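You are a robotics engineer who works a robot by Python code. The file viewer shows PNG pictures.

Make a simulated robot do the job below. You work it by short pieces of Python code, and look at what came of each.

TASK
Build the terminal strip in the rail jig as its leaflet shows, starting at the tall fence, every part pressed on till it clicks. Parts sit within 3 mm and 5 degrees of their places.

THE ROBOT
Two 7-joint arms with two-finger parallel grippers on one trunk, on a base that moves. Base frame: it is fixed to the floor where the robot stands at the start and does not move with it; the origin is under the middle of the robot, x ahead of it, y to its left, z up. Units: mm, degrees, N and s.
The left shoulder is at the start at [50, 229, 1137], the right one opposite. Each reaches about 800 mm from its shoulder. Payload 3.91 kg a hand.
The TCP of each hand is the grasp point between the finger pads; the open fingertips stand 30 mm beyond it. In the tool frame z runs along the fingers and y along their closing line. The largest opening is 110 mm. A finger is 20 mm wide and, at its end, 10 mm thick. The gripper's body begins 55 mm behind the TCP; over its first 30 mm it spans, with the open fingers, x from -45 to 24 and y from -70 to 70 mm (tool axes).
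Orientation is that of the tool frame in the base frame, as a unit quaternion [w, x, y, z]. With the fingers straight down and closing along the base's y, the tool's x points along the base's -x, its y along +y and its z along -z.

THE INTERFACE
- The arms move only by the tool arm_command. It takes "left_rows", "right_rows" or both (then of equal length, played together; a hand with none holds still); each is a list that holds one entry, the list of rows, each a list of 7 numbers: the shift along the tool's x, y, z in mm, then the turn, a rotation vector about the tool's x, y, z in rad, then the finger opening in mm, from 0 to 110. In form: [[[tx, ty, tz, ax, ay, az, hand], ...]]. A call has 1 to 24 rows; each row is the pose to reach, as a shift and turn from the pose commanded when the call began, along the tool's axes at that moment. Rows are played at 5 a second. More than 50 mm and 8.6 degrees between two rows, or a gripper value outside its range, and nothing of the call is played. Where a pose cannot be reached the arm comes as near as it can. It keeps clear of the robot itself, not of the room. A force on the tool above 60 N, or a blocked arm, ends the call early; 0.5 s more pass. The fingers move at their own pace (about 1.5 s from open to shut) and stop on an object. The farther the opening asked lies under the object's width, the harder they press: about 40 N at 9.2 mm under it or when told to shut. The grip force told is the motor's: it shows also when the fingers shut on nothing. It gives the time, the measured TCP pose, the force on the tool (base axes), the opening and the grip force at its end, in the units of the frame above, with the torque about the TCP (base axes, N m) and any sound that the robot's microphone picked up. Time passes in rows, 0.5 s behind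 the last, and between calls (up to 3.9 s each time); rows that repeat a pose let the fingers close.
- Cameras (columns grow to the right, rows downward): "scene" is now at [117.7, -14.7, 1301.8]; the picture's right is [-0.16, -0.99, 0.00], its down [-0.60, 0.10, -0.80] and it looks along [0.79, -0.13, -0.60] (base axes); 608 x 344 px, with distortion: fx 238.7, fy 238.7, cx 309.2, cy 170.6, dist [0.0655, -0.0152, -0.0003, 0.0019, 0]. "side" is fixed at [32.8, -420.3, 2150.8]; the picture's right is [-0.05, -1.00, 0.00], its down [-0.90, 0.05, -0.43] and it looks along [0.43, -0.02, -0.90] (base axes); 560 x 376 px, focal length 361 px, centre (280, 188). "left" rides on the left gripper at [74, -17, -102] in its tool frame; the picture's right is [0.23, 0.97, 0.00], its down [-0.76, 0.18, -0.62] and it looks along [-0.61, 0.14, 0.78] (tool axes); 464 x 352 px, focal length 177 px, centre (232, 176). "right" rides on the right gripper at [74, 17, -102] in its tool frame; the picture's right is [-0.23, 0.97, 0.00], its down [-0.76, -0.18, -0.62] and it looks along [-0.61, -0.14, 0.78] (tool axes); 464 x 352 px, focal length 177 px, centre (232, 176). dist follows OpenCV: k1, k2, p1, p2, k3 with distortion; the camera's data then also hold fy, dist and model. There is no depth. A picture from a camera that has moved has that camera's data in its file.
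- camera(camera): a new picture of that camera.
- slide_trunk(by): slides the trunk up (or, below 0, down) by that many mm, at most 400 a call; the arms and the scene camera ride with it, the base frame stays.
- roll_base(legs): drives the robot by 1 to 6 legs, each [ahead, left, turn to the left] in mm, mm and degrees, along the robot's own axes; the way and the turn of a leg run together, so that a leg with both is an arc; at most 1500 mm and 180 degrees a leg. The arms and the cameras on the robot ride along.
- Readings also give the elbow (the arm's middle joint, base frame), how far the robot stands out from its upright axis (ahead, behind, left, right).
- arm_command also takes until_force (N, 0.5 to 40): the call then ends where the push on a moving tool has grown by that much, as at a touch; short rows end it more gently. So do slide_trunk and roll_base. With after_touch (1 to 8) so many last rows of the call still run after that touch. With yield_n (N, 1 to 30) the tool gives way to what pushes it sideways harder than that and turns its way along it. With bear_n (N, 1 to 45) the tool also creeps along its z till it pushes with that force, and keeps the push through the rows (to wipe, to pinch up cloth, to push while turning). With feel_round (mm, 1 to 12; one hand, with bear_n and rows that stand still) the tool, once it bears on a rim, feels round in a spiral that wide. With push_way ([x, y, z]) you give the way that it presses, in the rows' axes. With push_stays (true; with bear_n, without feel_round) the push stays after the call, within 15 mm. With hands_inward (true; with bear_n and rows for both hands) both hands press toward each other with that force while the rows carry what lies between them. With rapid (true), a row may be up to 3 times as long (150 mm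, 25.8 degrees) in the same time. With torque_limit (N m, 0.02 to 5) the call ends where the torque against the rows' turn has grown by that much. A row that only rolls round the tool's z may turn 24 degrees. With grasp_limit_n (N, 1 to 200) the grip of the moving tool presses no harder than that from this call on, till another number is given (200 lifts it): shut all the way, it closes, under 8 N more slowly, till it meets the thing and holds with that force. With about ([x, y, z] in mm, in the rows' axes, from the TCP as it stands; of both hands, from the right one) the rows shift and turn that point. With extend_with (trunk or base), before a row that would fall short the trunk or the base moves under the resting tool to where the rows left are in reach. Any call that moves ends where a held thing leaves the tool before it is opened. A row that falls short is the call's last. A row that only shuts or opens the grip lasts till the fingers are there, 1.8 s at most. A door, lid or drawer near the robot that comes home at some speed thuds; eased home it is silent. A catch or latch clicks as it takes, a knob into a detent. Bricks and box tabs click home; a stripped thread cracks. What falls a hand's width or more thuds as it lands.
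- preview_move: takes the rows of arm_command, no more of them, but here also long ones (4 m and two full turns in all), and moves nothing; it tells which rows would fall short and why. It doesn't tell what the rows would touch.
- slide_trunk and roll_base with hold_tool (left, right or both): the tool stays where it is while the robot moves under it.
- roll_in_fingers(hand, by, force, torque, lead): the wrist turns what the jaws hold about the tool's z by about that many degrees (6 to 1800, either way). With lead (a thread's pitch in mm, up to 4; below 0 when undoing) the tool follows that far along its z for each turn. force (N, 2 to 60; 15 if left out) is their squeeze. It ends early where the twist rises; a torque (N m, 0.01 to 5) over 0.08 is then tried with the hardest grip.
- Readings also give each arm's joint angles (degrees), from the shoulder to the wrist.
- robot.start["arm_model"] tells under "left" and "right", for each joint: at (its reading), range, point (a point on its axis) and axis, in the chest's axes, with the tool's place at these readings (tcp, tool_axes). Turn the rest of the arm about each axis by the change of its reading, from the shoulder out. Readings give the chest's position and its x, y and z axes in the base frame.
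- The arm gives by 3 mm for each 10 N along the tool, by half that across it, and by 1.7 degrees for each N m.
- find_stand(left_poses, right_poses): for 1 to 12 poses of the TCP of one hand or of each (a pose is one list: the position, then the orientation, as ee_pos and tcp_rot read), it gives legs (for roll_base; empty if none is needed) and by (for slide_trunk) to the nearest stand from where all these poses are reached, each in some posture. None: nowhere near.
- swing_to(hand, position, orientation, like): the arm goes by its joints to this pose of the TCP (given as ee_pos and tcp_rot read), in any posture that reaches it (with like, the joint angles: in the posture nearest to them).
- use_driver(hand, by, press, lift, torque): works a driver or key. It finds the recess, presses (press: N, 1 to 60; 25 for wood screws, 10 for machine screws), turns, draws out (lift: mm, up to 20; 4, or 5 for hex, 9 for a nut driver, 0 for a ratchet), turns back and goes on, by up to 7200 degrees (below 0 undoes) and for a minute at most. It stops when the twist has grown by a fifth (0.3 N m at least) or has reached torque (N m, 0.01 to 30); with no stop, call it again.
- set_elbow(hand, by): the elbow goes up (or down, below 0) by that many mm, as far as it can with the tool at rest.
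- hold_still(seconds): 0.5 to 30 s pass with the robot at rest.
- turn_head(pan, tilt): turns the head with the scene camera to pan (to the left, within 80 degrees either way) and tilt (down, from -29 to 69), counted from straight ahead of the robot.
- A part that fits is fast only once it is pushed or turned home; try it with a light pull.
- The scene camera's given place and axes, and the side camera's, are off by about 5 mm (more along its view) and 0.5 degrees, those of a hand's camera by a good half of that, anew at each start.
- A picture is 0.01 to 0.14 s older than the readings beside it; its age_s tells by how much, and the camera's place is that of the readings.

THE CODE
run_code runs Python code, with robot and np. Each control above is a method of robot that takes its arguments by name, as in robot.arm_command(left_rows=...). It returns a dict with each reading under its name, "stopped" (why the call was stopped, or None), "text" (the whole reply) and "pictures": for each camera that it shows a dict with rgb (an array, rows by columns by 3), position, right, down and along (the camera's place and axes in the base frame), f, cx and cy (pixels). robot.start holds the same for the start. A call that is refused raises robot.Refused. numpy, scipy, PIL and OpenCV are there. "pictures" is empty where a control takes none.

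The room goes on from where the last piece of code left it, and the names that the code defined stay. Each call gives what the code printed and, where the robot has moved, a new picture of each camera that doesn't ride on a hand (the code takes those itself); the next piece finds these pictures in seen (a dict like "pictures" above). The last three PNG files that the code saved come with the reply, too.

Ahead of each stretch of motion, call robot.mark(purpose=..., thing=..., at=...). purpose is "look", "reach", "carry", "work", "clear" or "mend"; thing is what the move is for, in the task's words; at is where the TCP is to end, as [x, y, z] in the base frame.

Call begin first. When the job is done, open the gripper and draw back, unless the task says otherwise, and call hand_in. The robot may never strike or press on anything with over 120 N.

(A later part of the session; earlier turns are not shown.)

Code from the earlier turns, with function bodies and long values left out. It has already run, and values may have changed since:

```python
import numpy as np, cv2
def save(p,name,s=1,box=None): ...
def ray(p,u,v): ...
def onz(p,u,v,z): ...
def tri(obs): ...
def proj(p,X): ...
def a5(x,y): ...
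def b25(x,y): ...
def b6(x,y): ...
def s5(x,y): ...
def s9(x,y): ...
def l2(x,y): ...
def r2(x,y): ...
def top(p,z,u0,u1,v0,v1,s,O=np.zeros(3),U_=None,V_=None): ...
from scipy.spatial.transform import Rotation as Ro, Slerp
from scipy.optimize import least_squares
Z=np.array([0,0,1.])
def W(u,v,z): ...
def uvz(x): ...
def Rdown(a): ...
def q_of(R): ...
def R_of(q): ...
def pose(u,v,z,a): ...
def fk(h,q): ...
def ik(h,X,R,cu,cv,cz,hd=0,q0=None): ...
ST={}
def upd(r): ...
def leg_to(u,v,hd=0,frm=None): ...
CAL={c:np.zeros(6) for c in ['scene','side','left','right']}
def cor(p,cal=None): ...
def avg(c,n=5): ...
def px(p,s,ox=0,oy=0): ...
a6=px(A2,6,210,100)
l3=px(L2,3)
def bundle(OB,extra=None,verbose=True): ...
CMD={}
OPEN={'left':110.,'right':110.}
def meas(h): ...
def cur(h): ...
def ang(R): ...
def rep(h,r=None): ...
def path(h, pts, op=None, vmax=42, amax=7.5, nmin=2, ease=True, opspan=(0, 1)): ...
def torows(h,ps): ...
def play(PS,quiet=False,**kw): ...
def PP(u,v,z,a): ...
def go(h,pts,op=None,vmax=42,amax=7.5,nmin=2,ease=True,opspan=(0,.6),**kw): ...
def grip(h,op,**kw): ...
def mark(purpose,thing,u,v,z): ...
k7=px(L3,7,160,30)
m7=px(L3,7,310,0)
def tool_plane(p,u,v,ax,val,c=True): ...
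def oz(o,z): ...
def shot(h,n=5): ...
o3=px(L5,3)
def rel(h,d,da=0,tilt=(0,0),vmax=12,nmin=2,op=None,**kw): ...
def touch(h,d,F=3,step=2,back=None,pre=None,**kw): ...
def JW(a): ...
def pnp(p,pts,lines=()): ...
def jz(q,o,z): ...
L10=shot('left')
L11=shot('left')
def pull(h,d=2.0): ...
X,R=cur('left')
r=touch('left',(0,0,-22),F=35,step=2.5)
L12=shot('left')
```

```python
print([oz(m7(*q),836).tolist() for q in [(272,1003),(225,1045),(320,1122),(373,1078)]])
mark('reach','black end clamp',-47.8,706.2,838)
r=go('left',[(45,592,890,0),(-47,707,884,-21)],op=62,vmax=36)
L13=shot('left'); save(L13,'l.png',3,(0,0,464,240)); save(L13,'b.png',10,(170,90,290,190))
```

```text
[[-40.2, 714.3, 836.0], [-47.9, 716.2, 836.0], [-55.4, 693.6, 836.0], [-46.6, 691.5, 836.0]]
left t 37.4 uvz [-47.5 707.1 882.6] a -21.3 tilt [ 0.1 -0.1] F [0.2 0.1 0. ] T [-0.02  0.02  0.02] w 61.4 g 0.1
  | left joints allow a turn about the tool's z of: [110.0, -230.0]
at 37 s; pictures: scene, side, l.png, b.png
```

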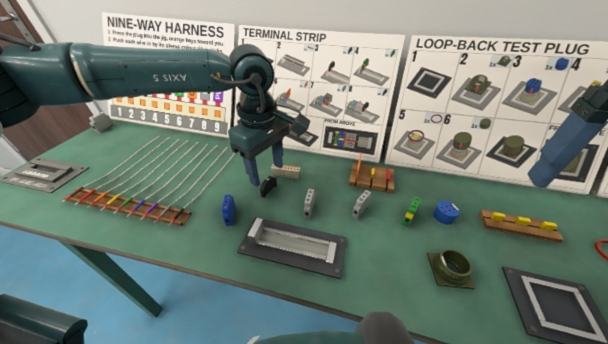

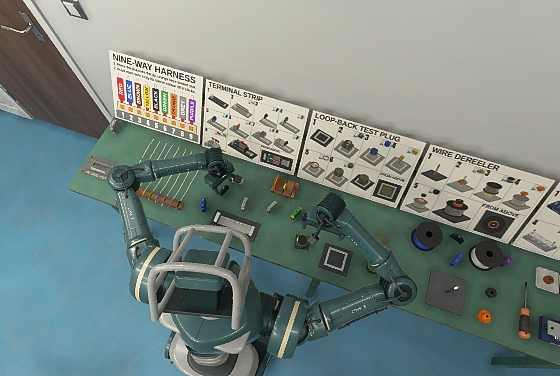

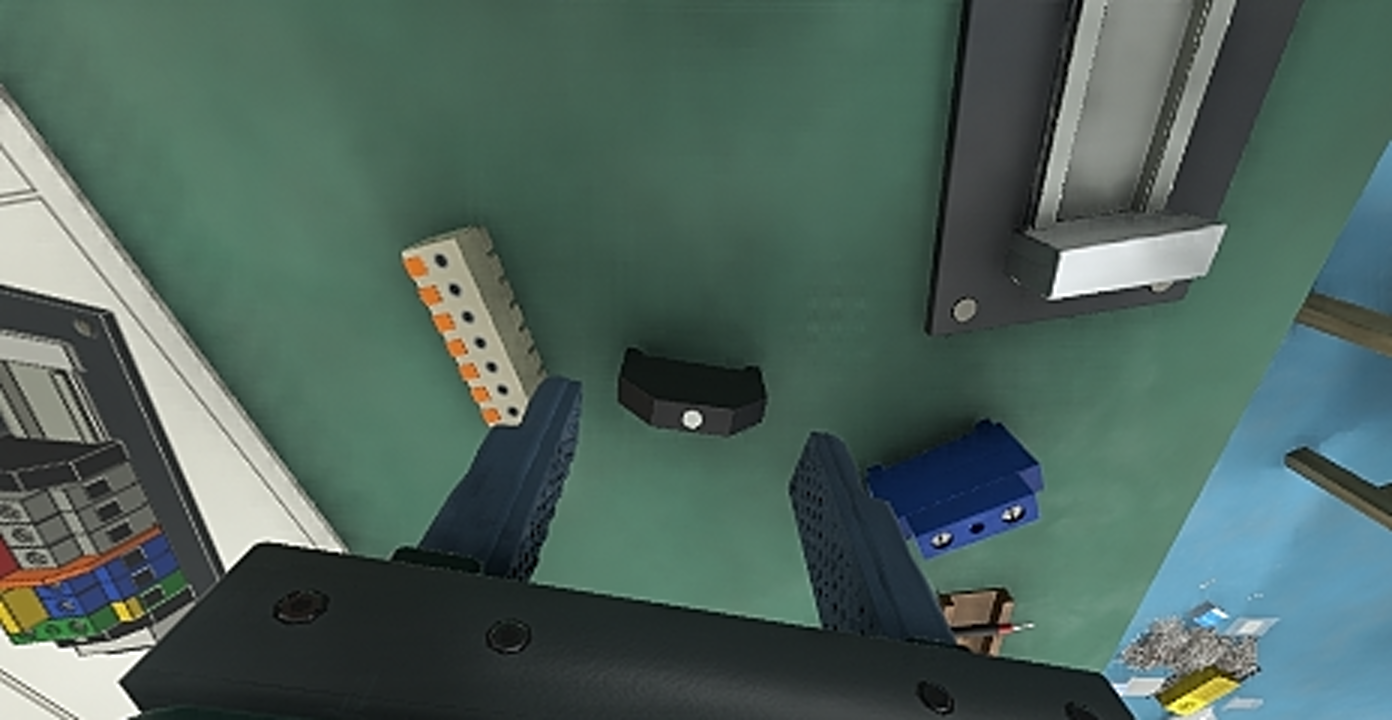

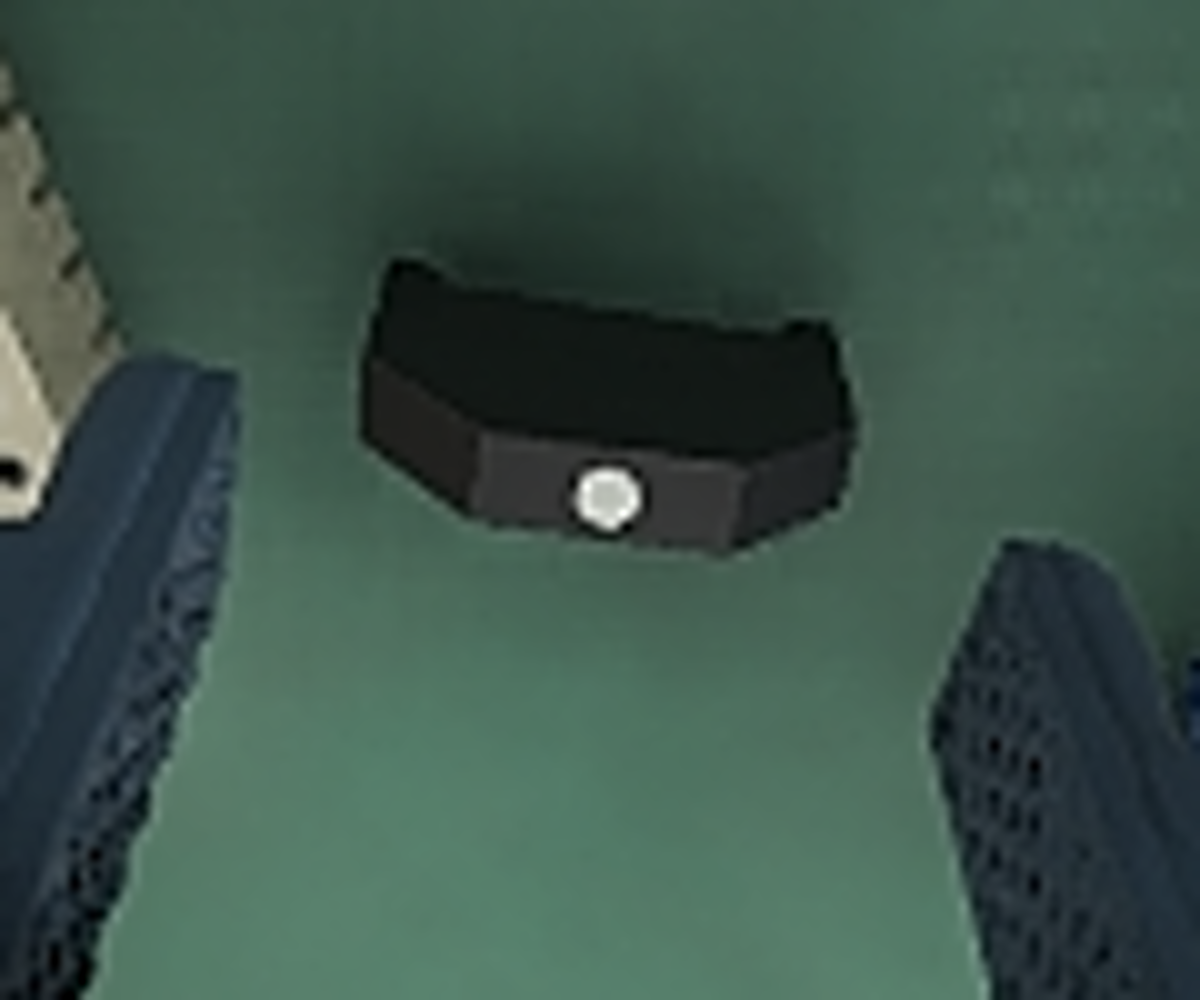

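```python
def nomcam(h):
    s=1 if h=='left' else -1
    al=np.array([-0.6074,0.1416*s,0.7817]); ri=np.array([0.227*s,0.9739,0]); al/=np.linalg.norm(al); ri-=al*(ri@al); ri/=np.linalg.norm(ri)
    return dict(position=np.array([73.8,-17.3*s,-101.9]),right=ri,down=np.cross(al,ri),along=al,f=177.2,cx=232.,cy=176.,cam=h)
def tp(c,o,ax,val):
    a,d=ray(c,o[1],o[2]); return a+d*(val-a[ax])/d[ax]
u5=px(L10,5,120,0); v10=px(L13,10,170,90)
def f(x):
    c=cor(nomcam('left'),{'left':x}); res=[]
    for q,y in [((524,266),-17.5),((807,345),17.5),((571,1014),17.5),((403,988),-17.5)]: res.append((tp(c,u5(*q),2,22.3)[1]-y)/.25)
    a,b=[tp(c,u5(*q),2,22.3) for q in [(524,266),(807,345)]]; res.append((a[0]-b[0])/.3)
    a,b=[tp(c,u5(*q),2,29) for q in [(457,-16),(976,143)]]; res.append((np.linalg.norm(a-b)-60)/.3)
    for o,w in [([k7(738,790),k7(688,922),k7(277,690)],53),([v10(1005,540),v10(926,720),v10(240,372)],61.4),([l3(893,450),l3(865,500),l3(485,362)],110.2)]:
        P_=[tp(c,k,2,30) for k in o]
        res+=[(P_[0][0]+P_[1][0])/2/1.,(P_[0][1]+P_[2][1])/2/.4,(P_[0][0]-P_[2][0])/.6]
    return np.r_[res,x/np.array([2,2,3,.3,.3,.3])]
s=least_squares(f,np.zeros(6)); print(s.x.round(2),s.fun.round(1)); print(f(CAL['left']).round(1))
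for nm,x in (('new',s.x),('old',CAL['left'])):
    c=cor(nomcam('left'),{'left':x})
    print(nm,[tp(c,v10(*q),2,883.3-799.7).round(1).tolist() for q in [(390,258),(830,322),(428,260),(790,322)]])
    for H in (34,35,36,37): print(H,[tp(c,v10(*q),2,883.3-799.7-H).round(1).tolist()[:2] for q in [(484,430),(748,461),(732,556),(470,518),(608,497)]])
```

```text
[ 1.7   2.2  -0.08 -0.2  -0.04 -0.05] [-0.9  0.3 -0.7  0.4 -0.2 -0.1 -0.1  0.2 -0.1  0.2  0.3 -0.4  0.3  0.7
 -0.   0.9  1.1 -0.  -0.7 -0.1 -0.2]
[ 1.8  2.8 -1.6 -1.   0.7 -0.5  1.7  0.8 -0.8  1.9  0.9 -1.2  1.8  1.2
 -1.5  1.6 -0.  -0.5 -1.7 -1.4  0.8]
new [[1.0, -24.3, 83.6], [4.9, 23.2, 83.6], [1.7, -20.4, 83.6], [3.9, 19.0, 83.6]]
34 [[0.1, -11.9], [2.7, 12.8], [-7.3, 13.9], [-9.1, -11.6], [-3.9, 0.8]]
35 [[0.6, -11.9], [3.1, 12.6], [-6.8, 13.8], [-8.6, -11.6], [-3.4, 0.7]]
36 [[1.0, -11.9], [3.6, 12.4], [-6.3, 13.6], [-8.0, -11.6], [-2.9, 0.6]]
37 [[1.5, -11.9], [4.0, 12.2], [-5.8, 13.4], [-7.5, -11.6], [-2.4, 0.5]]
old [[2.9, -24.2, 83.6], [6.5, 23.4, 83.6], [3.6, -20.2, 83.6], [5.5, 19.2, 83.6]]
34 [[2.1, -11.7], [4.5, 12.9], [-5.6, 14.1], [-7.2, -11.5], [-2.1, 0.9]]
35 [[2.6, -11.7], [4.9, 12.8], [-5.1, 13.9], [-6.6, -11.5], [-1.6, 0.8]]
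36 [[3.0, -11.8], [5.4, 12.6], [-4.5, 13.7], [-6.1, -11.5], [-1.1, 0.7]]
37 [[3.5, -11.8], [5.9, 12.4], [-4.0, 13.5], [-5.5, -11.6], [-0.5, 0.6]]
at 37 s; pictures: none, as the robot has not moved
```

```python
CAL['left']=s.x.copy(); CT={'left':cor(nomcam('left')),'right':cor(nomcam('right'))}
def relt(h,dx,dy,dz,da=0,**kw):
    X,R=cur(h); X2=X+R@np.array([dx,dy,0.]); R2=Ro.from_rotvec(np.radians(da)*Z).as_matrix()@R
    return go(h,[(X2+Z*dz*.35,R2),(X2+Z*dz,R2)],**kw)
r=relt('left',-2.1,0.3,-45.5,da=5,vmax=18)
L14=shot('left'); save(L14,'l.png',8,(170,90,310,210))
```

```text
left t 38.5 uvz [-49.5 706.7 836.6] a -16.5 tilt [-0.3  0.2] F [-0.5  0.3  0.2] T [-0.01 -0.    0.  ] w 61.4 g 0.1
  | left joints allow a turn about the tool's z of: [120.0, -220.0]
at 39 s; pictures: scene, side, l.png
```

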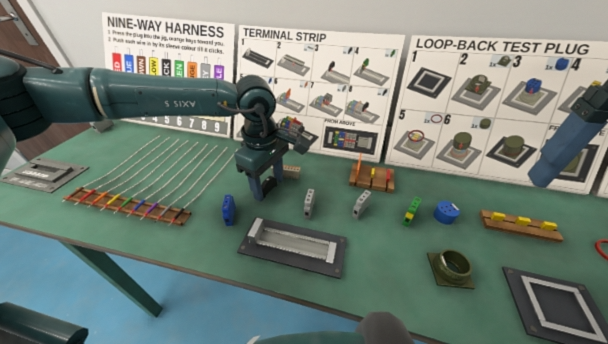

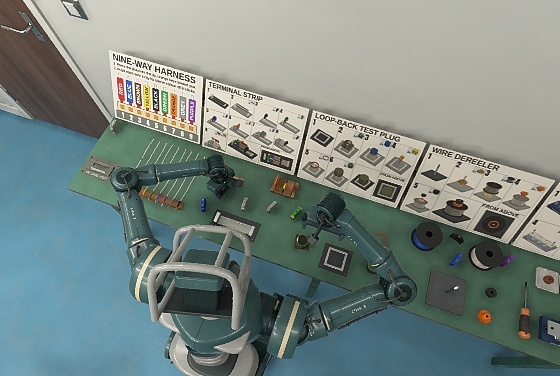

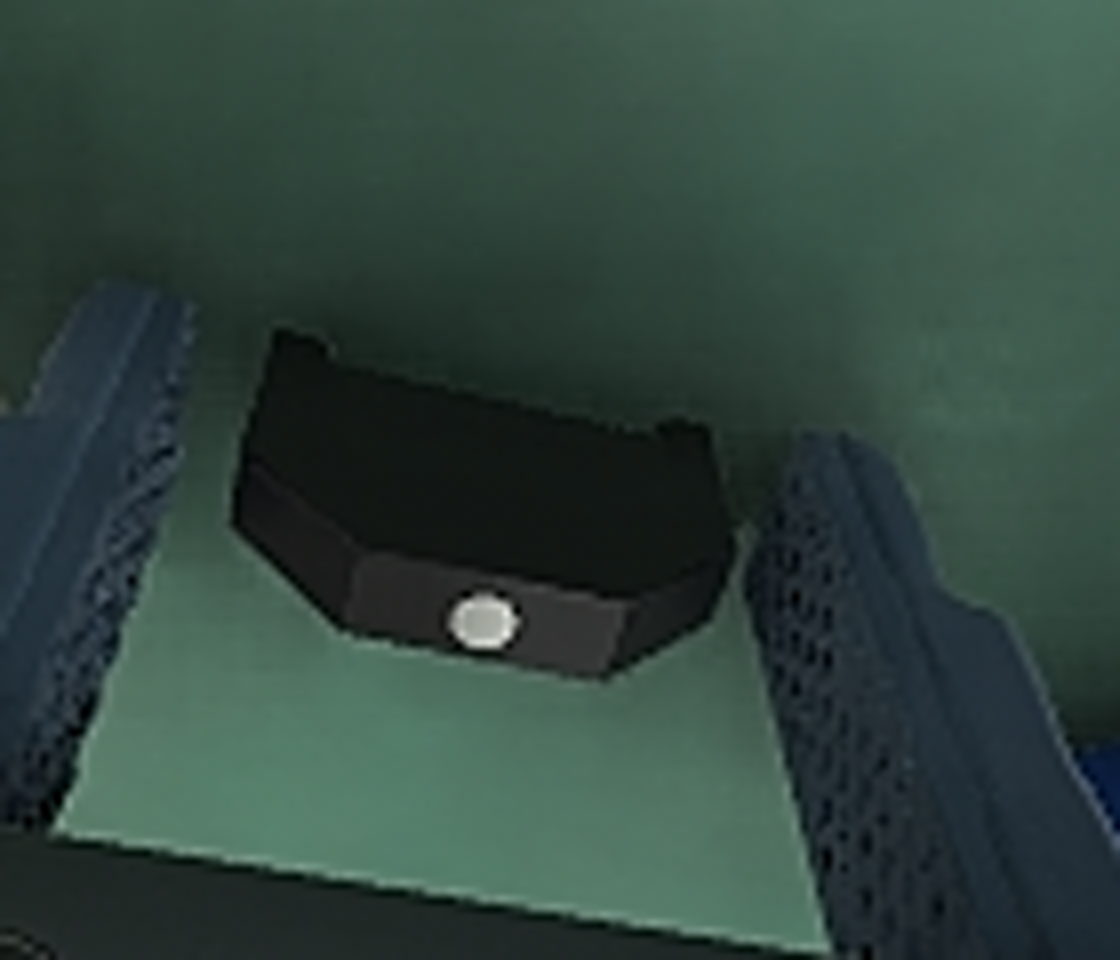

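```python
r=grip('left',30,grasp_limit_n=45)
mark('carry','black end clamp',-12.3,587.3,846)
r=go('left',[(-46,700,888,-15),(-7,600,888,0.8),(-6,588,864,0.8)],vmax=32)
L15=shot('left'); save(L15,'l.png',5,(120,0,360,220)); A9=avg('scene'); save(A9,'a.png',8,(205,170,345,290))
```

```text
left t 39.3 uvz [-49.5 706.7 836.7] a -16.5 tilt [-0.3  0.2] F [0.5 0.  0. ] T [ 0.02 -0.02  0.03] w 46.9 g 40.2
  | left_mean force: [0.0, 0.07, -0.11]
  | right_mean force: [0.02, -0.09, -0.03]
  | left joints allow a turn about the tool's z of: [120.0, -220.0]
left t 41.1 uvz [ -6.5 586.5 859.9] a 0.3 tilt [-0.1  0.1] F [-0.1 -1.3  0.4] T [ 0.01  0.01 -0.01] w 46.9 g 39.5
  | left joints allow a turn about the tool's z of: [160.0, -180.0]
at 41 s; pictures: scene, side, l.png, a.png
```

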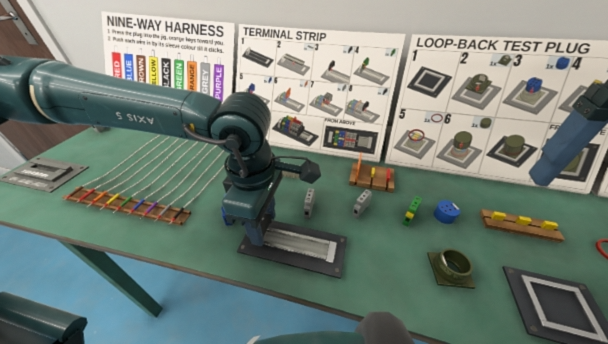

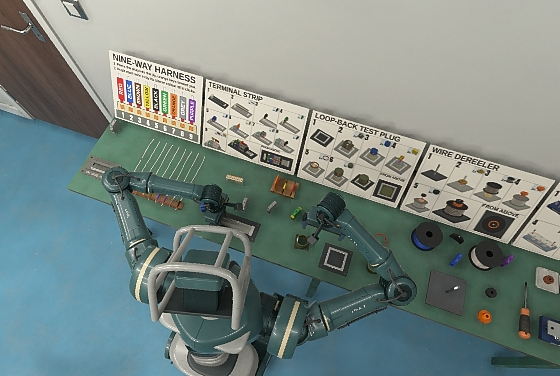

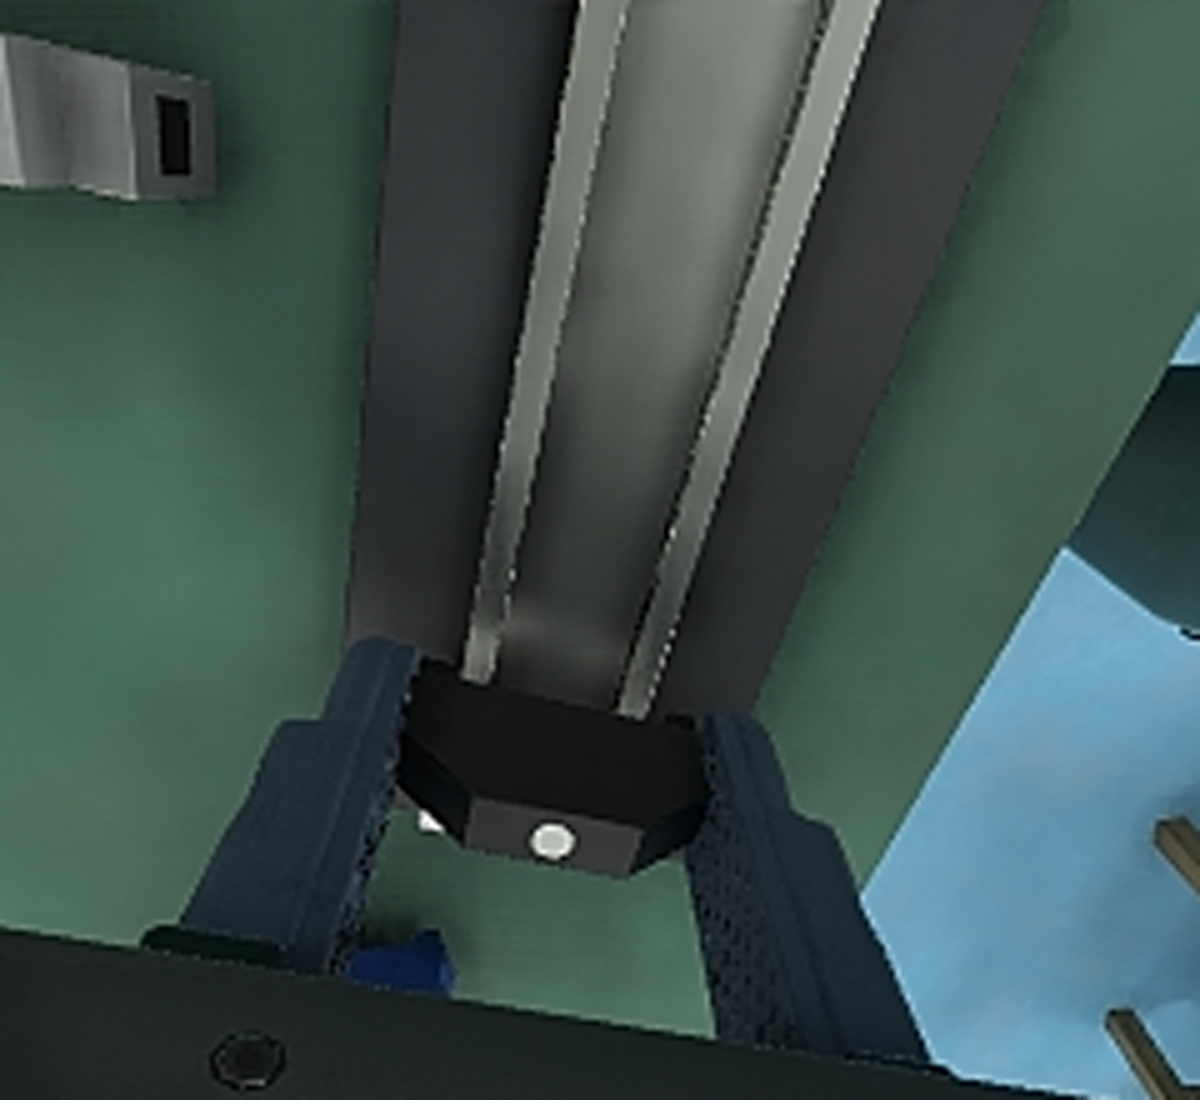

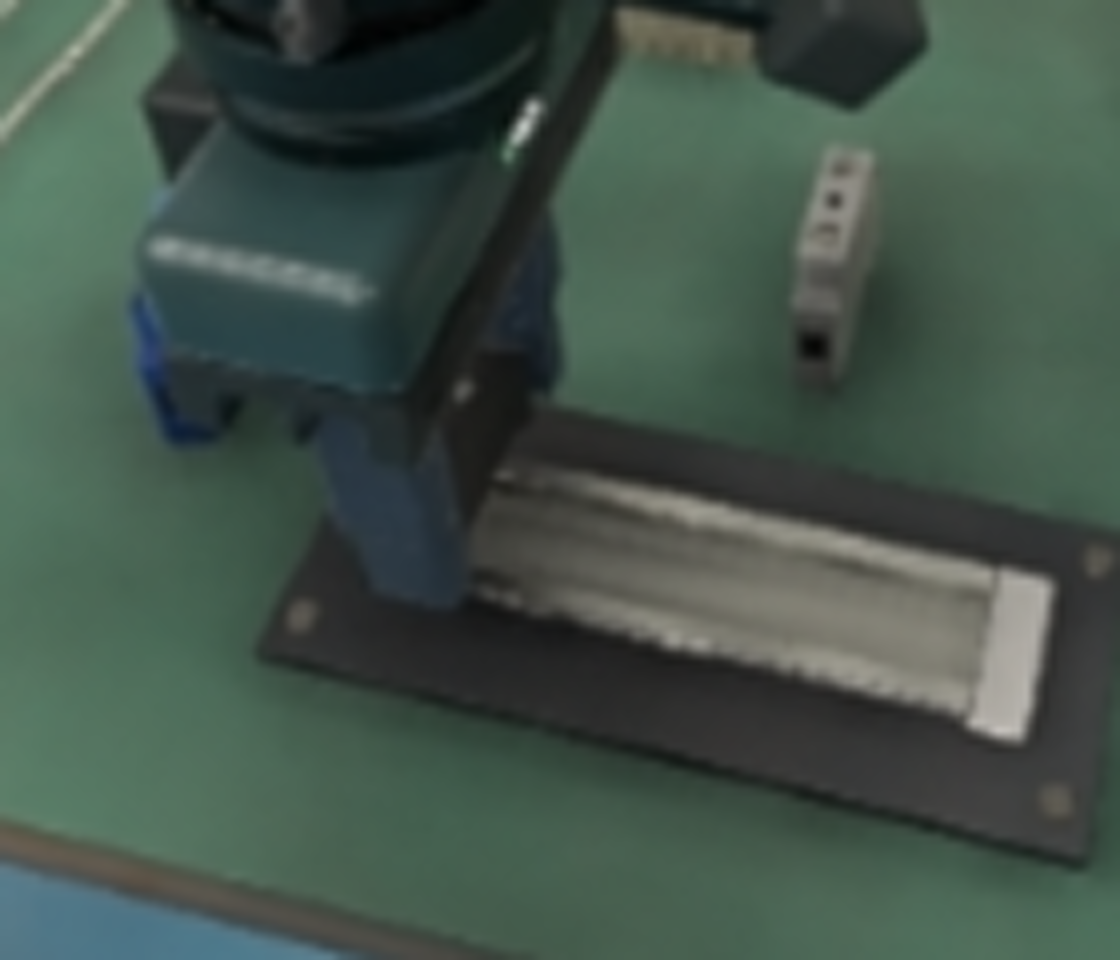

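```python
from scipy.ndimage import map_coordinates, gaussian_filter1d
def railfit(p,zt=None,xr=(22,85),y0=0.,a0=0.,h='left'):
    c=CT[h]; g=p['rgb'].astype(float).mean(2)
    if zt is None: zt=(p['tool'][0][2]+p['position'][2]-102)/2-813.4
    L=[]
    for sgn in(-1,1):
        pts=[]
        for x in np.arange(xr[0],xr[1],1.):
            ys=y0+np.tan(np.radians(a0))*x+sgn*np.arange(13.5,22,.1)
            q=proj(c,np.c_[np.full(len(ys),x),ys,np.full(len(ys),zt)])
            if q[:,1].min()<1: continue
            v=map_coordinates(g,[q[:,1],q[:,0]],order=1); d=-gaussian_filter1d(v,4,order=1); k=d.argmax()
            if d[k]>1.2: pts.append((x,ys[k]))
        pts=np.array(pts)
        for it in range(3):
            k=np.polyfit(*pts.T,1); e=abs(np.polyval(k,pts[:,0])-pts[:,1]); pts=pts[e<max(.3,2*np.median(e))]
        L.append(k)
    m=(L[0]+L[1])/2; w=L[1]-L[0]
    print(f'rail zt {zt:.1f}: y at x=0 {m[1]:.2f}, needs da {-np.degrees(m[0]):.2f}; width {np.polyval(w,xr[0]):.2f}..{np.polyval(w,xr[1]):.2f}')
    return m[1],-np.degrees(m[0])
railfit(L10,22.3,xr=(18,60)); railfit(L12,30,xr=(18,60)); railfit(L15)
w5=px(L15,5,120,0)
print([tp(CT['left'],w5(*q),2,0).round(1).tolist() for q in [(473,795),(642,832),(627,880),(464,843),(552,841)]])
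print([tp(CT['left'],w5(*q),2,37.3).round(1).tolist() for q in [(421,656),(693,716)]])
print(tp(CT['left'],w5(418,830),2,861-833.7), L15['position'][2]-102)
```

```text
rail zt 22.3: y at x=0 0.07, needs da 0.16; width 35.14..35.28
rail zt 30.0: y at x=0 1.47, needs da 0.11; width 35.23..35.39
rail zt 46.9: y at x=0 0.49, needs da -0.14; width 35.23..35.20
[[3.9, -12.0, -0.0], [3.2, 12.6, 0.0], [-5.7, 12.9, 0.0], [-4.5, -11.9, 0.0], [-1.3, 0.4, 0.0]]
[[4.8, -24.1, 37.3], [4.5, 24.3, 37.3]]
[-23.89882765 -19.61029157  27.3       ] 860.6
at 41 s; pictures: none, as the robot has not moved
```

```python
def sync(h,p=None):
    X=meas(h)[0]; R=cur(h)[1]
    if p is not None: X=(X+p['position']-R@nomcam(h)['position'])/2
    CMD[h]=(X,R)
sync('left',L15)
r=touch('left',(-6,0,0),F=2.5,step=1.0,pre=(-3,-0.3,-5,0))
mark('work','black end clamp',-12.5,586.5,846)
r=touch('left',(0,0,-22),F=25,step=1.5,pre=(0.4,0,-1,0))
L16=shot('left'); save(L16,'l.png',5,(120,0,360,220)); A9=avg('scene'); save(A9,'a.png',8,(205,170,345,290)); railfit(L16)
```

```text
left t 43.1 uvz [-12.4 587.5 857.1] a 0.3 tilt [-0.1  0.1] F [ 0.6  0.1 -0.4] T [-0.   -0.04  0.03] w 46.9 g 39.8
  STOPPED: stopped in row 7 (left hand): the force on the tool changed by as much as was asked; the commanded pose now lies on the row's line, as far along as the tool got
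  | left joints allow a turn about the tool's z of: [160.0, -180.0]
  | stopped in row 7 (left hand): the force on the tool changed by as much as was asked; the commanded pose now lies on the row's line, as far along as the tool got
  cmd [-12.4 586.1 855.3] 0.8
left t 46.9 uvz [-12.2 585.3 845.1] a 0.3 tilt [-0.2  0.3] F [-0.1 -0.4  2.1] T [-0.02  0.    0.01] w 46.9 g 40.1
  STOPPED: stopped in row 16 (left hand): the force on the tool changed by as much as was asked; the commanded pose now lies on the row's line, as far along as the tool got
  | left joints allow a turn about the tool's z of: [160.0, -180.0]
  | heard: snap
  | stopped in row 16 (left hand): the force on the tool changed by as much as was asked; the commanded pose now lies on the row's line, as far along as the tool got
  cmd [-12.  586.1 845.1] 0.8
rail zt 31.8: y at x=0 0.04, needs da -0.18; width 35.26..35.29
at 47 s; pictures: scene, side, l.png, a.png
```

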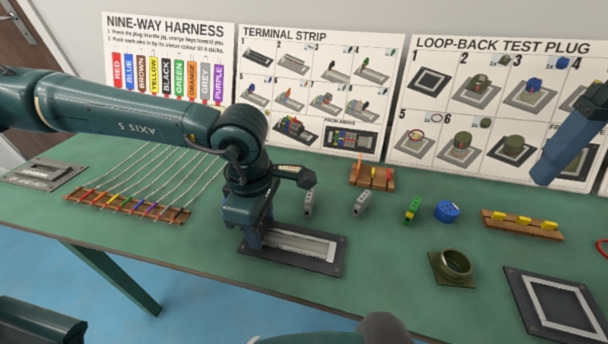

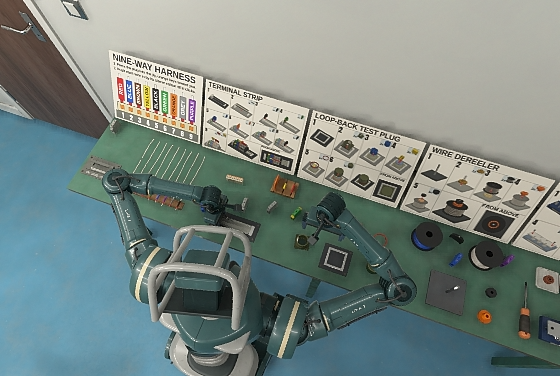

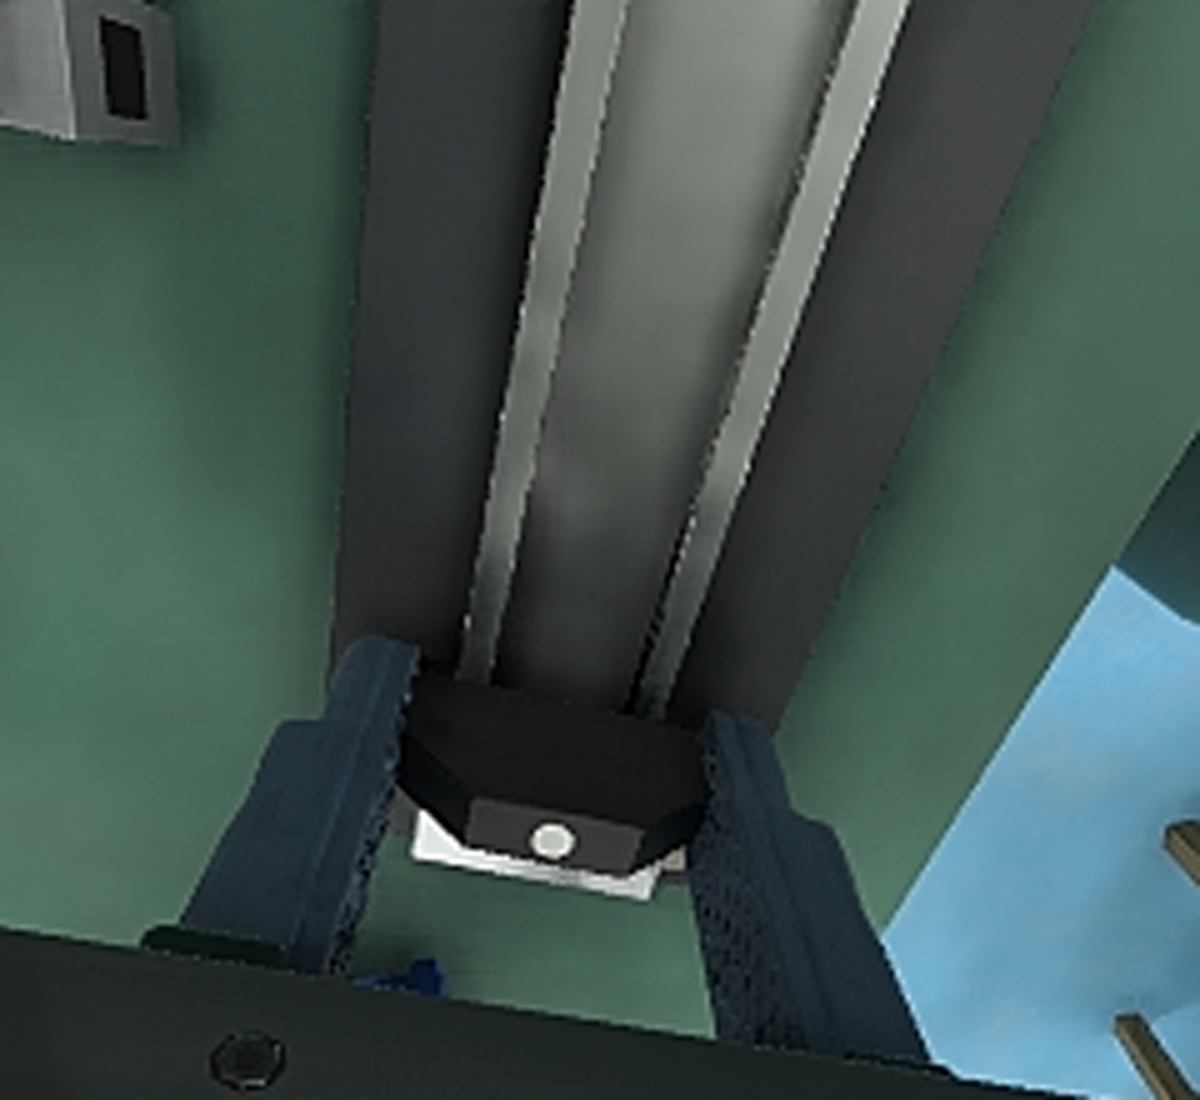

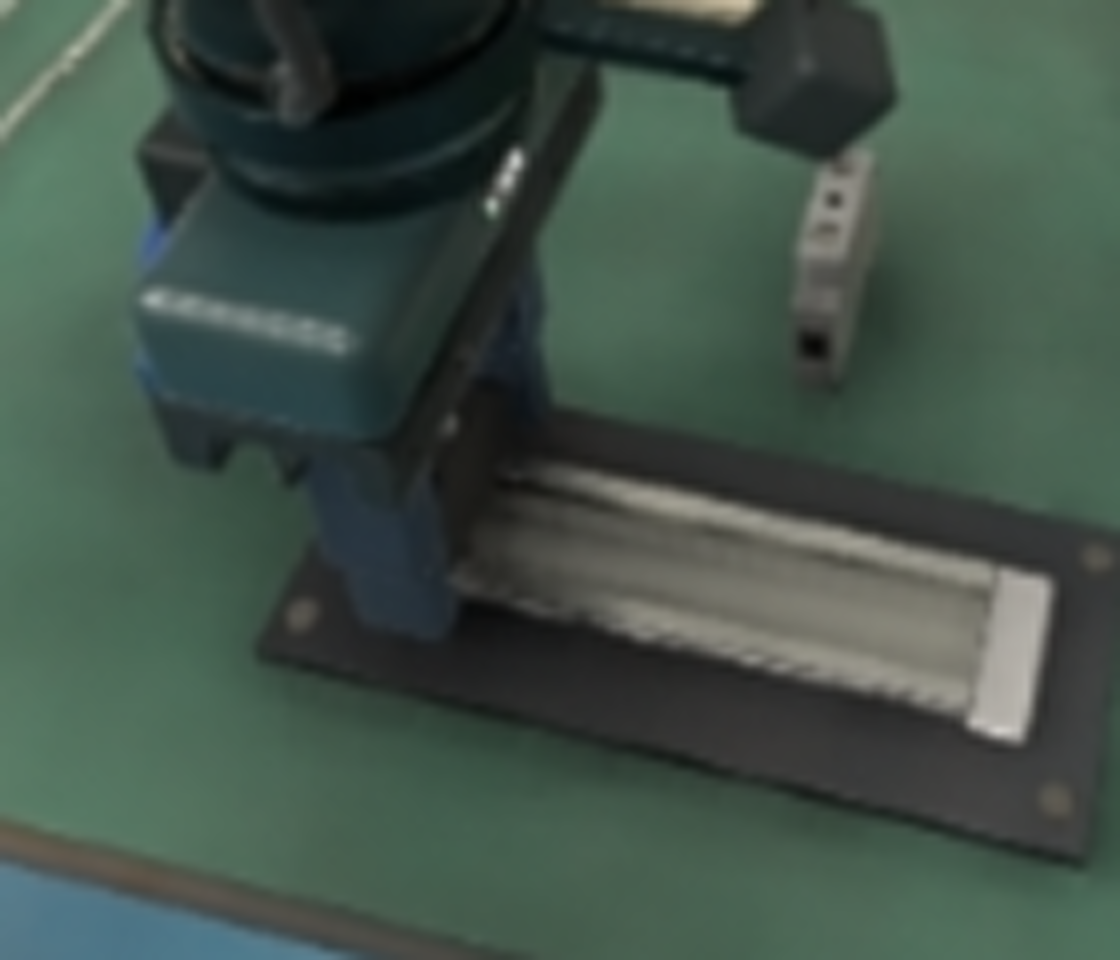

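```python
def blk(o1,o2,z=846):
    a,b=oz(o1,z),oz(o2,z); d=b-a; d*=np.sign(d[1]); return ((a+b)/2).round(1),round(float(-np.degrees(np.arctan2(d[0],d[1]))),1),round(float(np.linalg.norm(d)),1)
print('green',blk(l3(300,172),l3(293,215)),blk(a6(1224,639),a6(1246,595)))
print('blue',blk(l3(1032,147),l3(1019,202)),blk(m7(486,1445),m7(622,1438)))
print('g1',blk(l3(705,196),l3(696,247)),blk(o3(1194,517),o3(1270,531)))
print('g2',blk(l3(502,207),l3(483,246)),blk(a6(907,594),a6(941,554)))
mark('clear','black end clamp',-12,586,895)
r=grip('left',58,quiet=True)
mark('reach','green terminal block',261,708,850)
ga=blk(l3(300,172),l3(293,215))[1]
r=go('left',[(-12,586,900,0.5),(230,695,905,ga),(261,707,892,ga)],op=66,vmax=40)
L17=shot('left'); save(L17,'l.png',3,(0,0,464,240)); save(L17,'b.png',10,(170,90,290,190))
```

```text
green (array([261.6, 711.2, 846. ]), -20.3, 22.5) (array([260.5, 709.7, 846. ]), -20.3, 23.0)
blue (array([-96.8, 618. , 846. ]), 19.1, 23.2) (array([-96.9, 616.6, 846. ]), 20.9, 23.2)
g1 (array([ 57. , 675.8, 846. ]), 2.2, 23.9) (array([ 56.2, 675.4, 846. ]), 4.6, 22.7)
g2 (array([163.9, 703.3, 846. ]), -25.2, 23.2) (array([162.8, 702.6, 846. ]), -23.7, 23.4)
left t 50.1 uvz [260.7 704.3 889.7] a -20.5 tilt [-0.   0.2] F [-0.5 -0.6 -0.1] T [ 0.01 -0.02  0.  ] w 66.8 g 0.1
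  | left joints allow a turn about the tool's z of: [130.0, -220.0]
at 50 s; pictures: scene, side, l.png, b.png
```

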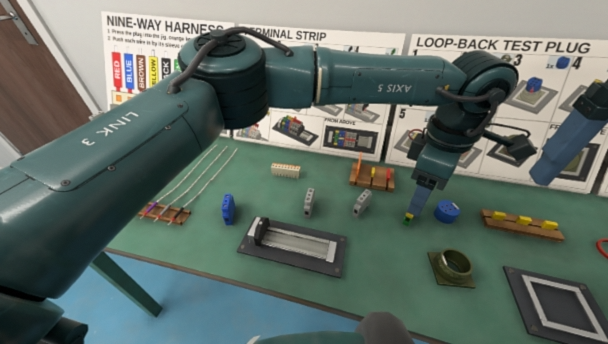

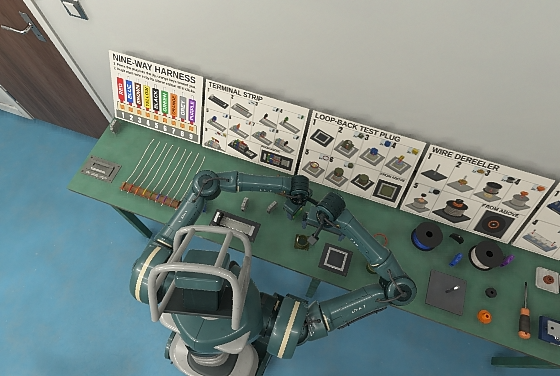

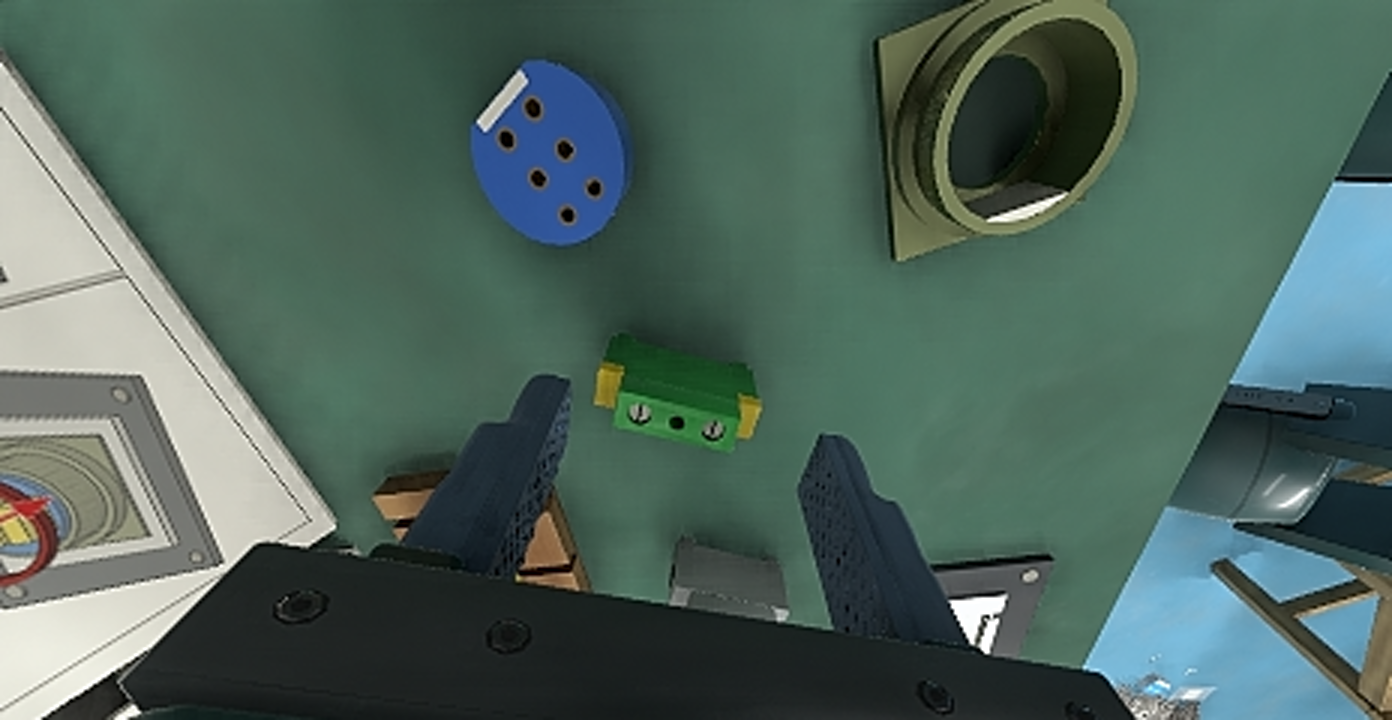

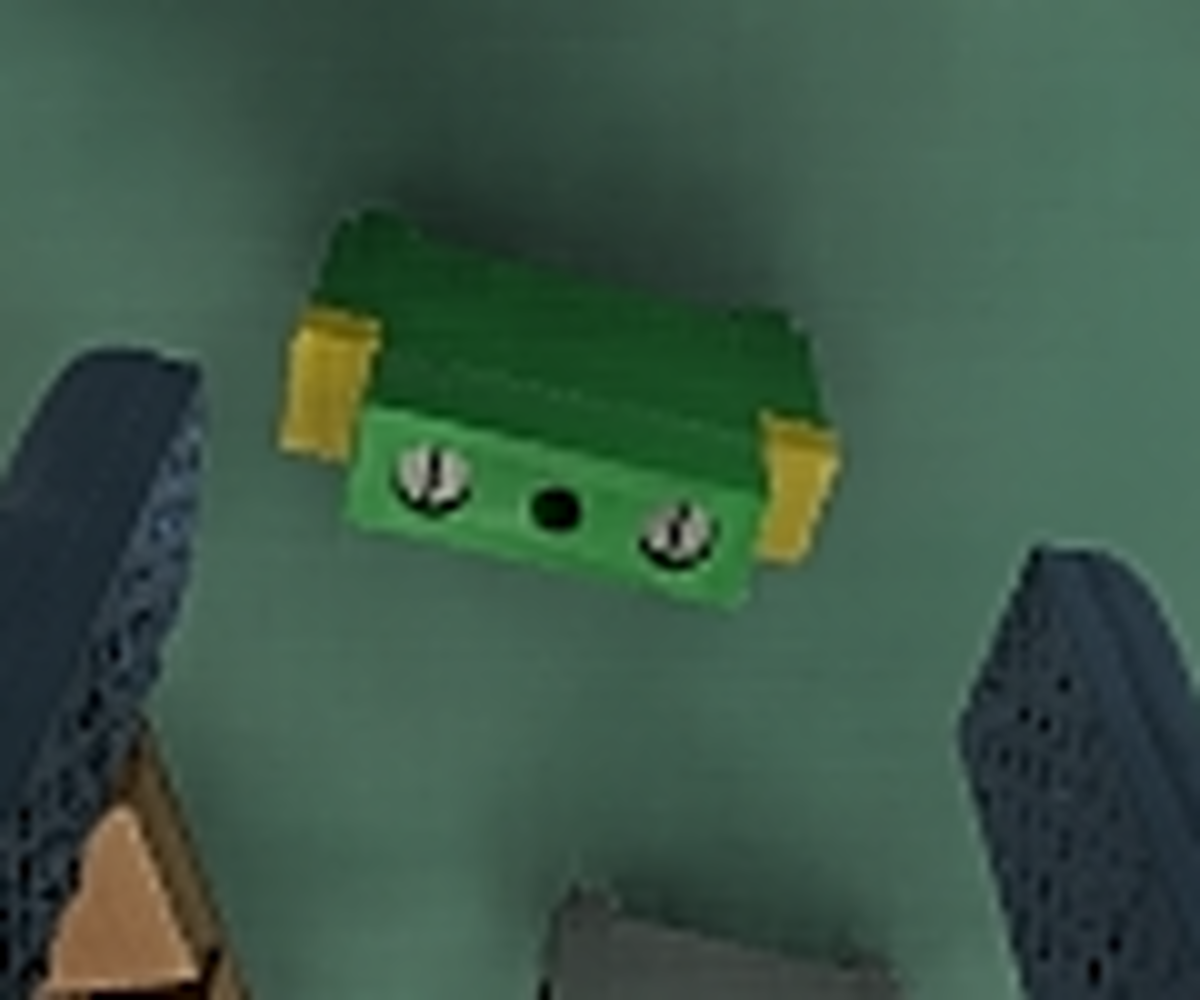

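```python
sync('left',L17); zt=CMD['left'][0][2]; print(uvz(CMD['left'][0]),ST['left_joint angles'],uvz(ST['left_elbow']))
c=CT['left']; v10=px(L17,10,170,90)
print([tp(c,v10(*q),2,zt-799.7).round(1).tolist() for q in [(362,208),(787,308)]])
for H in (45,46,47): print(H,[tp(c,v10(*q),2,zt-799.7-H).round(1).tolist()[:2] for q in [(368,402),(766,492),(738,612),(345,526),(557,509)]])
for H in (33,35,37): print(H,[tp(c,v10(*q),2,zt-799.7-H).round(1).tolist()[:2] for q in [(298,327),(841,450),(803,568),(277,447),(378,345),(765,432)]])
# side profile of grey block from L5/L6
def prof(o,cen,a,side):
    R=Rdown(a); X=W(cen[0],cen[1],799.7); oo,d=ray(cor(o[0]),o[1],o[2]); oo=R.T@(oo-X); d=R.T@d; q=oo+d*(side-oo[0])/d[0]; return [round(q[1],1),round(-q[2],1)]
print([prof(m7(*q),(-97,617),20,6) for q in [(373,1380),(670,1362),(415,1378),(632,1366),(460,1425),(682,1413),(287,1257),(537,1255)]])
```

```text
[260.7 704.5 890.4] [98.5, -6.0, -96.3, 67.8, -79.6, 86.7, -37.7] [ -14.1  594.6 1093.5]
[[3.0, -28.4, 90.8], [2.8, 19.5, 90.8]]
45 [[2.2, -22.5], [1.8, 14.5], [-11.1, 15.4], [-10.5, -22.9], [-4.3, -3.9]]
46 [[2.7, -22.5], [2.3, 14.3], [-10.5, 15.2], [-10.0, -22.8], [-3.8, -4.0]]
47 [[3.1, -22.4], [2.7, 14.1], [-10.0, 15.0], [-9.4, -22.8], [-3.3, -4.1]]
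33 [[2.5, -30.5], [2.1, 22.8], [-11.3, 23.0], [-10.2, -31.1], [2.4, -23.0], [2.3, 15.0]]
35 [[3.3, -30.3], [3.0, 22.3], [-10.2, 22.5], [-9.1, -30.9], [3.3, -22.9], [3.1, 14.7]]
37 [[4.2, -30.1], [3.9, 21.9], [-9.2, 22.0], [-8.1, -30.7], [4.2, -22.8], [4.0, 14.3]]
[[np.float64(-27.0), np.float64(35.4)], [np.float64(25.9), np.float64(34.3)], [np.float64(-19.5), np.float64(35.4)], [np.float64(18.9), np.float64(34.8)], [np.float64(-18.7), np.float64(46.8)], [np.float64(19.0), np.float64(46.3)], [np.float64(-24.5), np.float64(0.8)], [np.float64(22.8), np.float64(3.9)]]
at 50 s; pictures: none, as the robot has not moved
```

```python
r=relt('left',0.5,-4.0,842-zt,da=-0.6,vmax=18)
def hole(p,zt,x0=-4.,y0=0.,h='left',rad=4.):
    # centre hole and screws of a block top, in tool axes
    c=CT[h]; g=p['rgb'].astype(float).max(2)
    xs,ys=np.meshgrid(np.arange(-14,14,.2)+x0,np.arange(-26,26,.2)+y0,indexing='ij')
    q=proj(c,np.c_[xs.ravel(),ys.ravel(),np.full(xs.size,zt)]).astype(np.float32)
    im=cv2.remap(p['rgb'],q[:,0].reshape(xs.shape),q[:,1].reshape(xs.shape),cv2.INTER_CUBIC)
    v=cv2.GaussianBlur(im.astype(float).max(2),(0,0),7); v[np.hypot(xs-x0,ys-y0)>rad]=999
    i,j=np.unravel_index(v.argmin(),v.shape); print('hole at',round(xs[i,j],1),round(ys[i,j],1),'val',round(v[i,j])); return xs[i,j],ys[i,j]
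L18=shot('left'); hx,hy=hole(L18,842-846.2)
if abs(hx+4)<2 and abs(hy)<2:
    r=grip('left',35); L18=shot('left'); hole(L18,842-846.2)
save(L18,'l.png',8,(170,90,310,210))
```

```text
left t 51.3 uvz [263.  710.3 843.2] a -21.2 tilt [0.1 0.4] F [-0.   0.8 -1.1] T [0.03 0.03 0.01] w 66.8 g 0.0
  | left joints allow a turn about the tool's z of: [130.0, -210.0]
hole at -3.0 1.4 val 46
left t 51.8 uvz [263.1 710.2 843.2] a -21.2 tilt [0.1 0.4] F [-0.5  0.7 -0.4] T [-0.03  0.02  0.01] w 50.6 g 39.6
  | left_mean force: [-0.33, -0.27, -0.03]
  | right_mean force: [-0.12, -0.14, 0.08]
  | left joints allow a turn about the tool's z of: [130.0, -210.0]
hole at -3.2 0.2 val 45
at 52 s; pictures: scene, side, l.png
```

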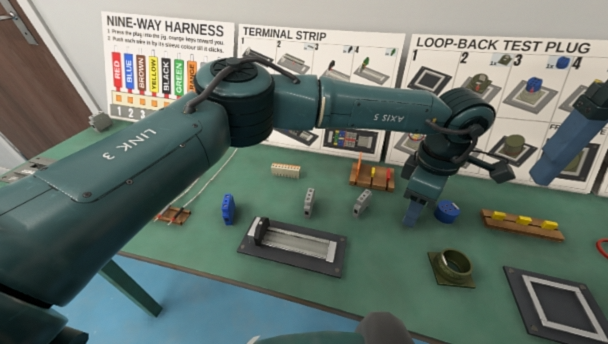

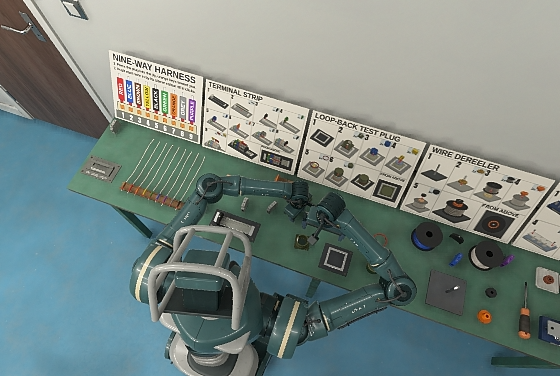

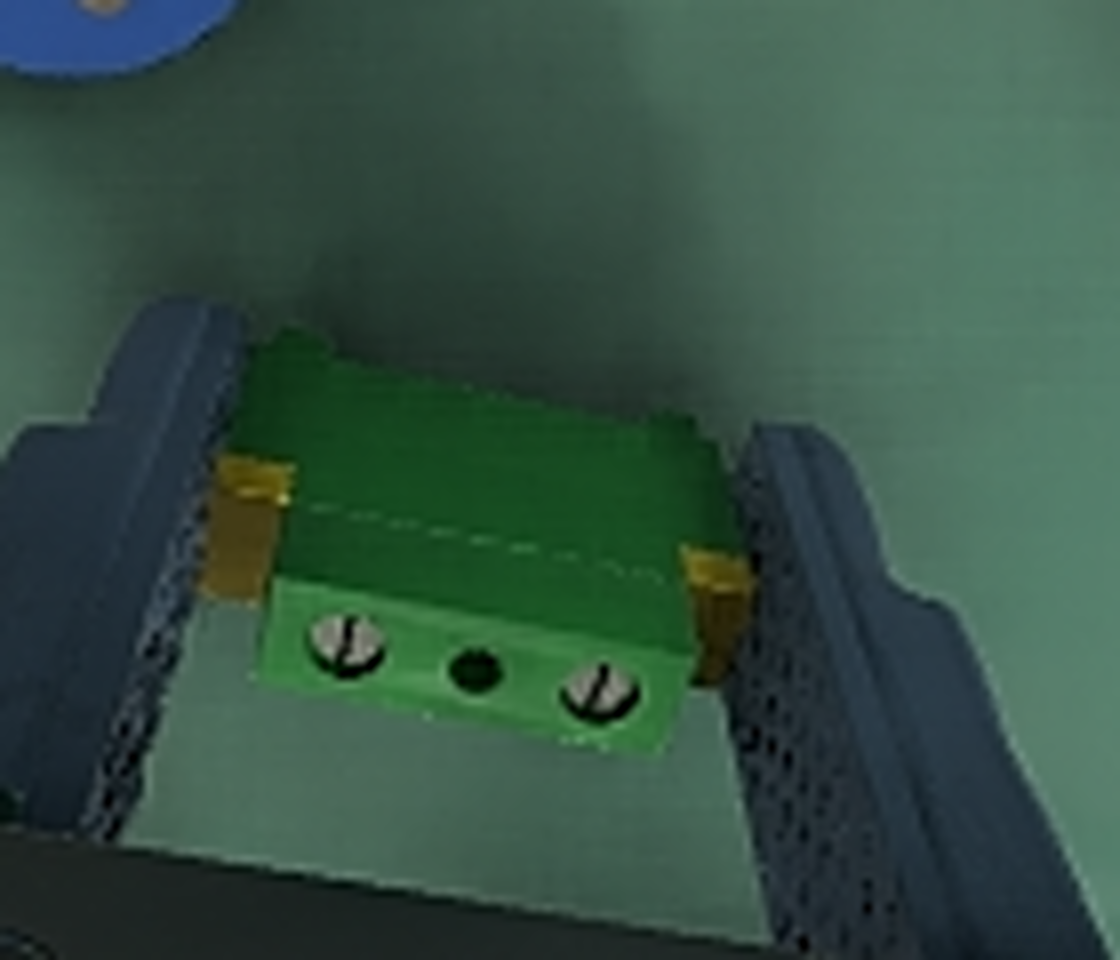

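```python
sync('left',L18); print(uvz(CMD['left'][0]))
mark('carry','green terminal block',2,586.3,851)
r=go('left',[(255,703,905,-19),(30,592,903,0.7),(8,587,866,0.7)],vmax=38)
L19=shot('left'); save(L19,'l.png',5,(120,0,360,220)); A9=avg('scene'); save(A9,'a.png',8,(205,170,345,290)); ry,ra=railfit(L19); hole(L19,-3.6)
sync('left',L19); print(uvz(CMD['left'][0]))
```

```text
[263.1 709.7 843.6]
left t 54.5 uvz [  7.  589.5 865.4] a 0.0 tilt [-0.   0.2] F [ 0.2 -0.8 -0.2] T [ 0.01  0.   -0.01] w 50.5 g 39.8
  | left joints allow a turn about the tool's z of: [160.0, -180.0]
rail zt 51.8: y at x=0 1.31, needs da 0.10; width 35.32..35.16
hole at -3.6 0.4 val 38
[  7.5 588.4 865.2]
at 54 s; pictures: scene, side, l.png, a.png
```

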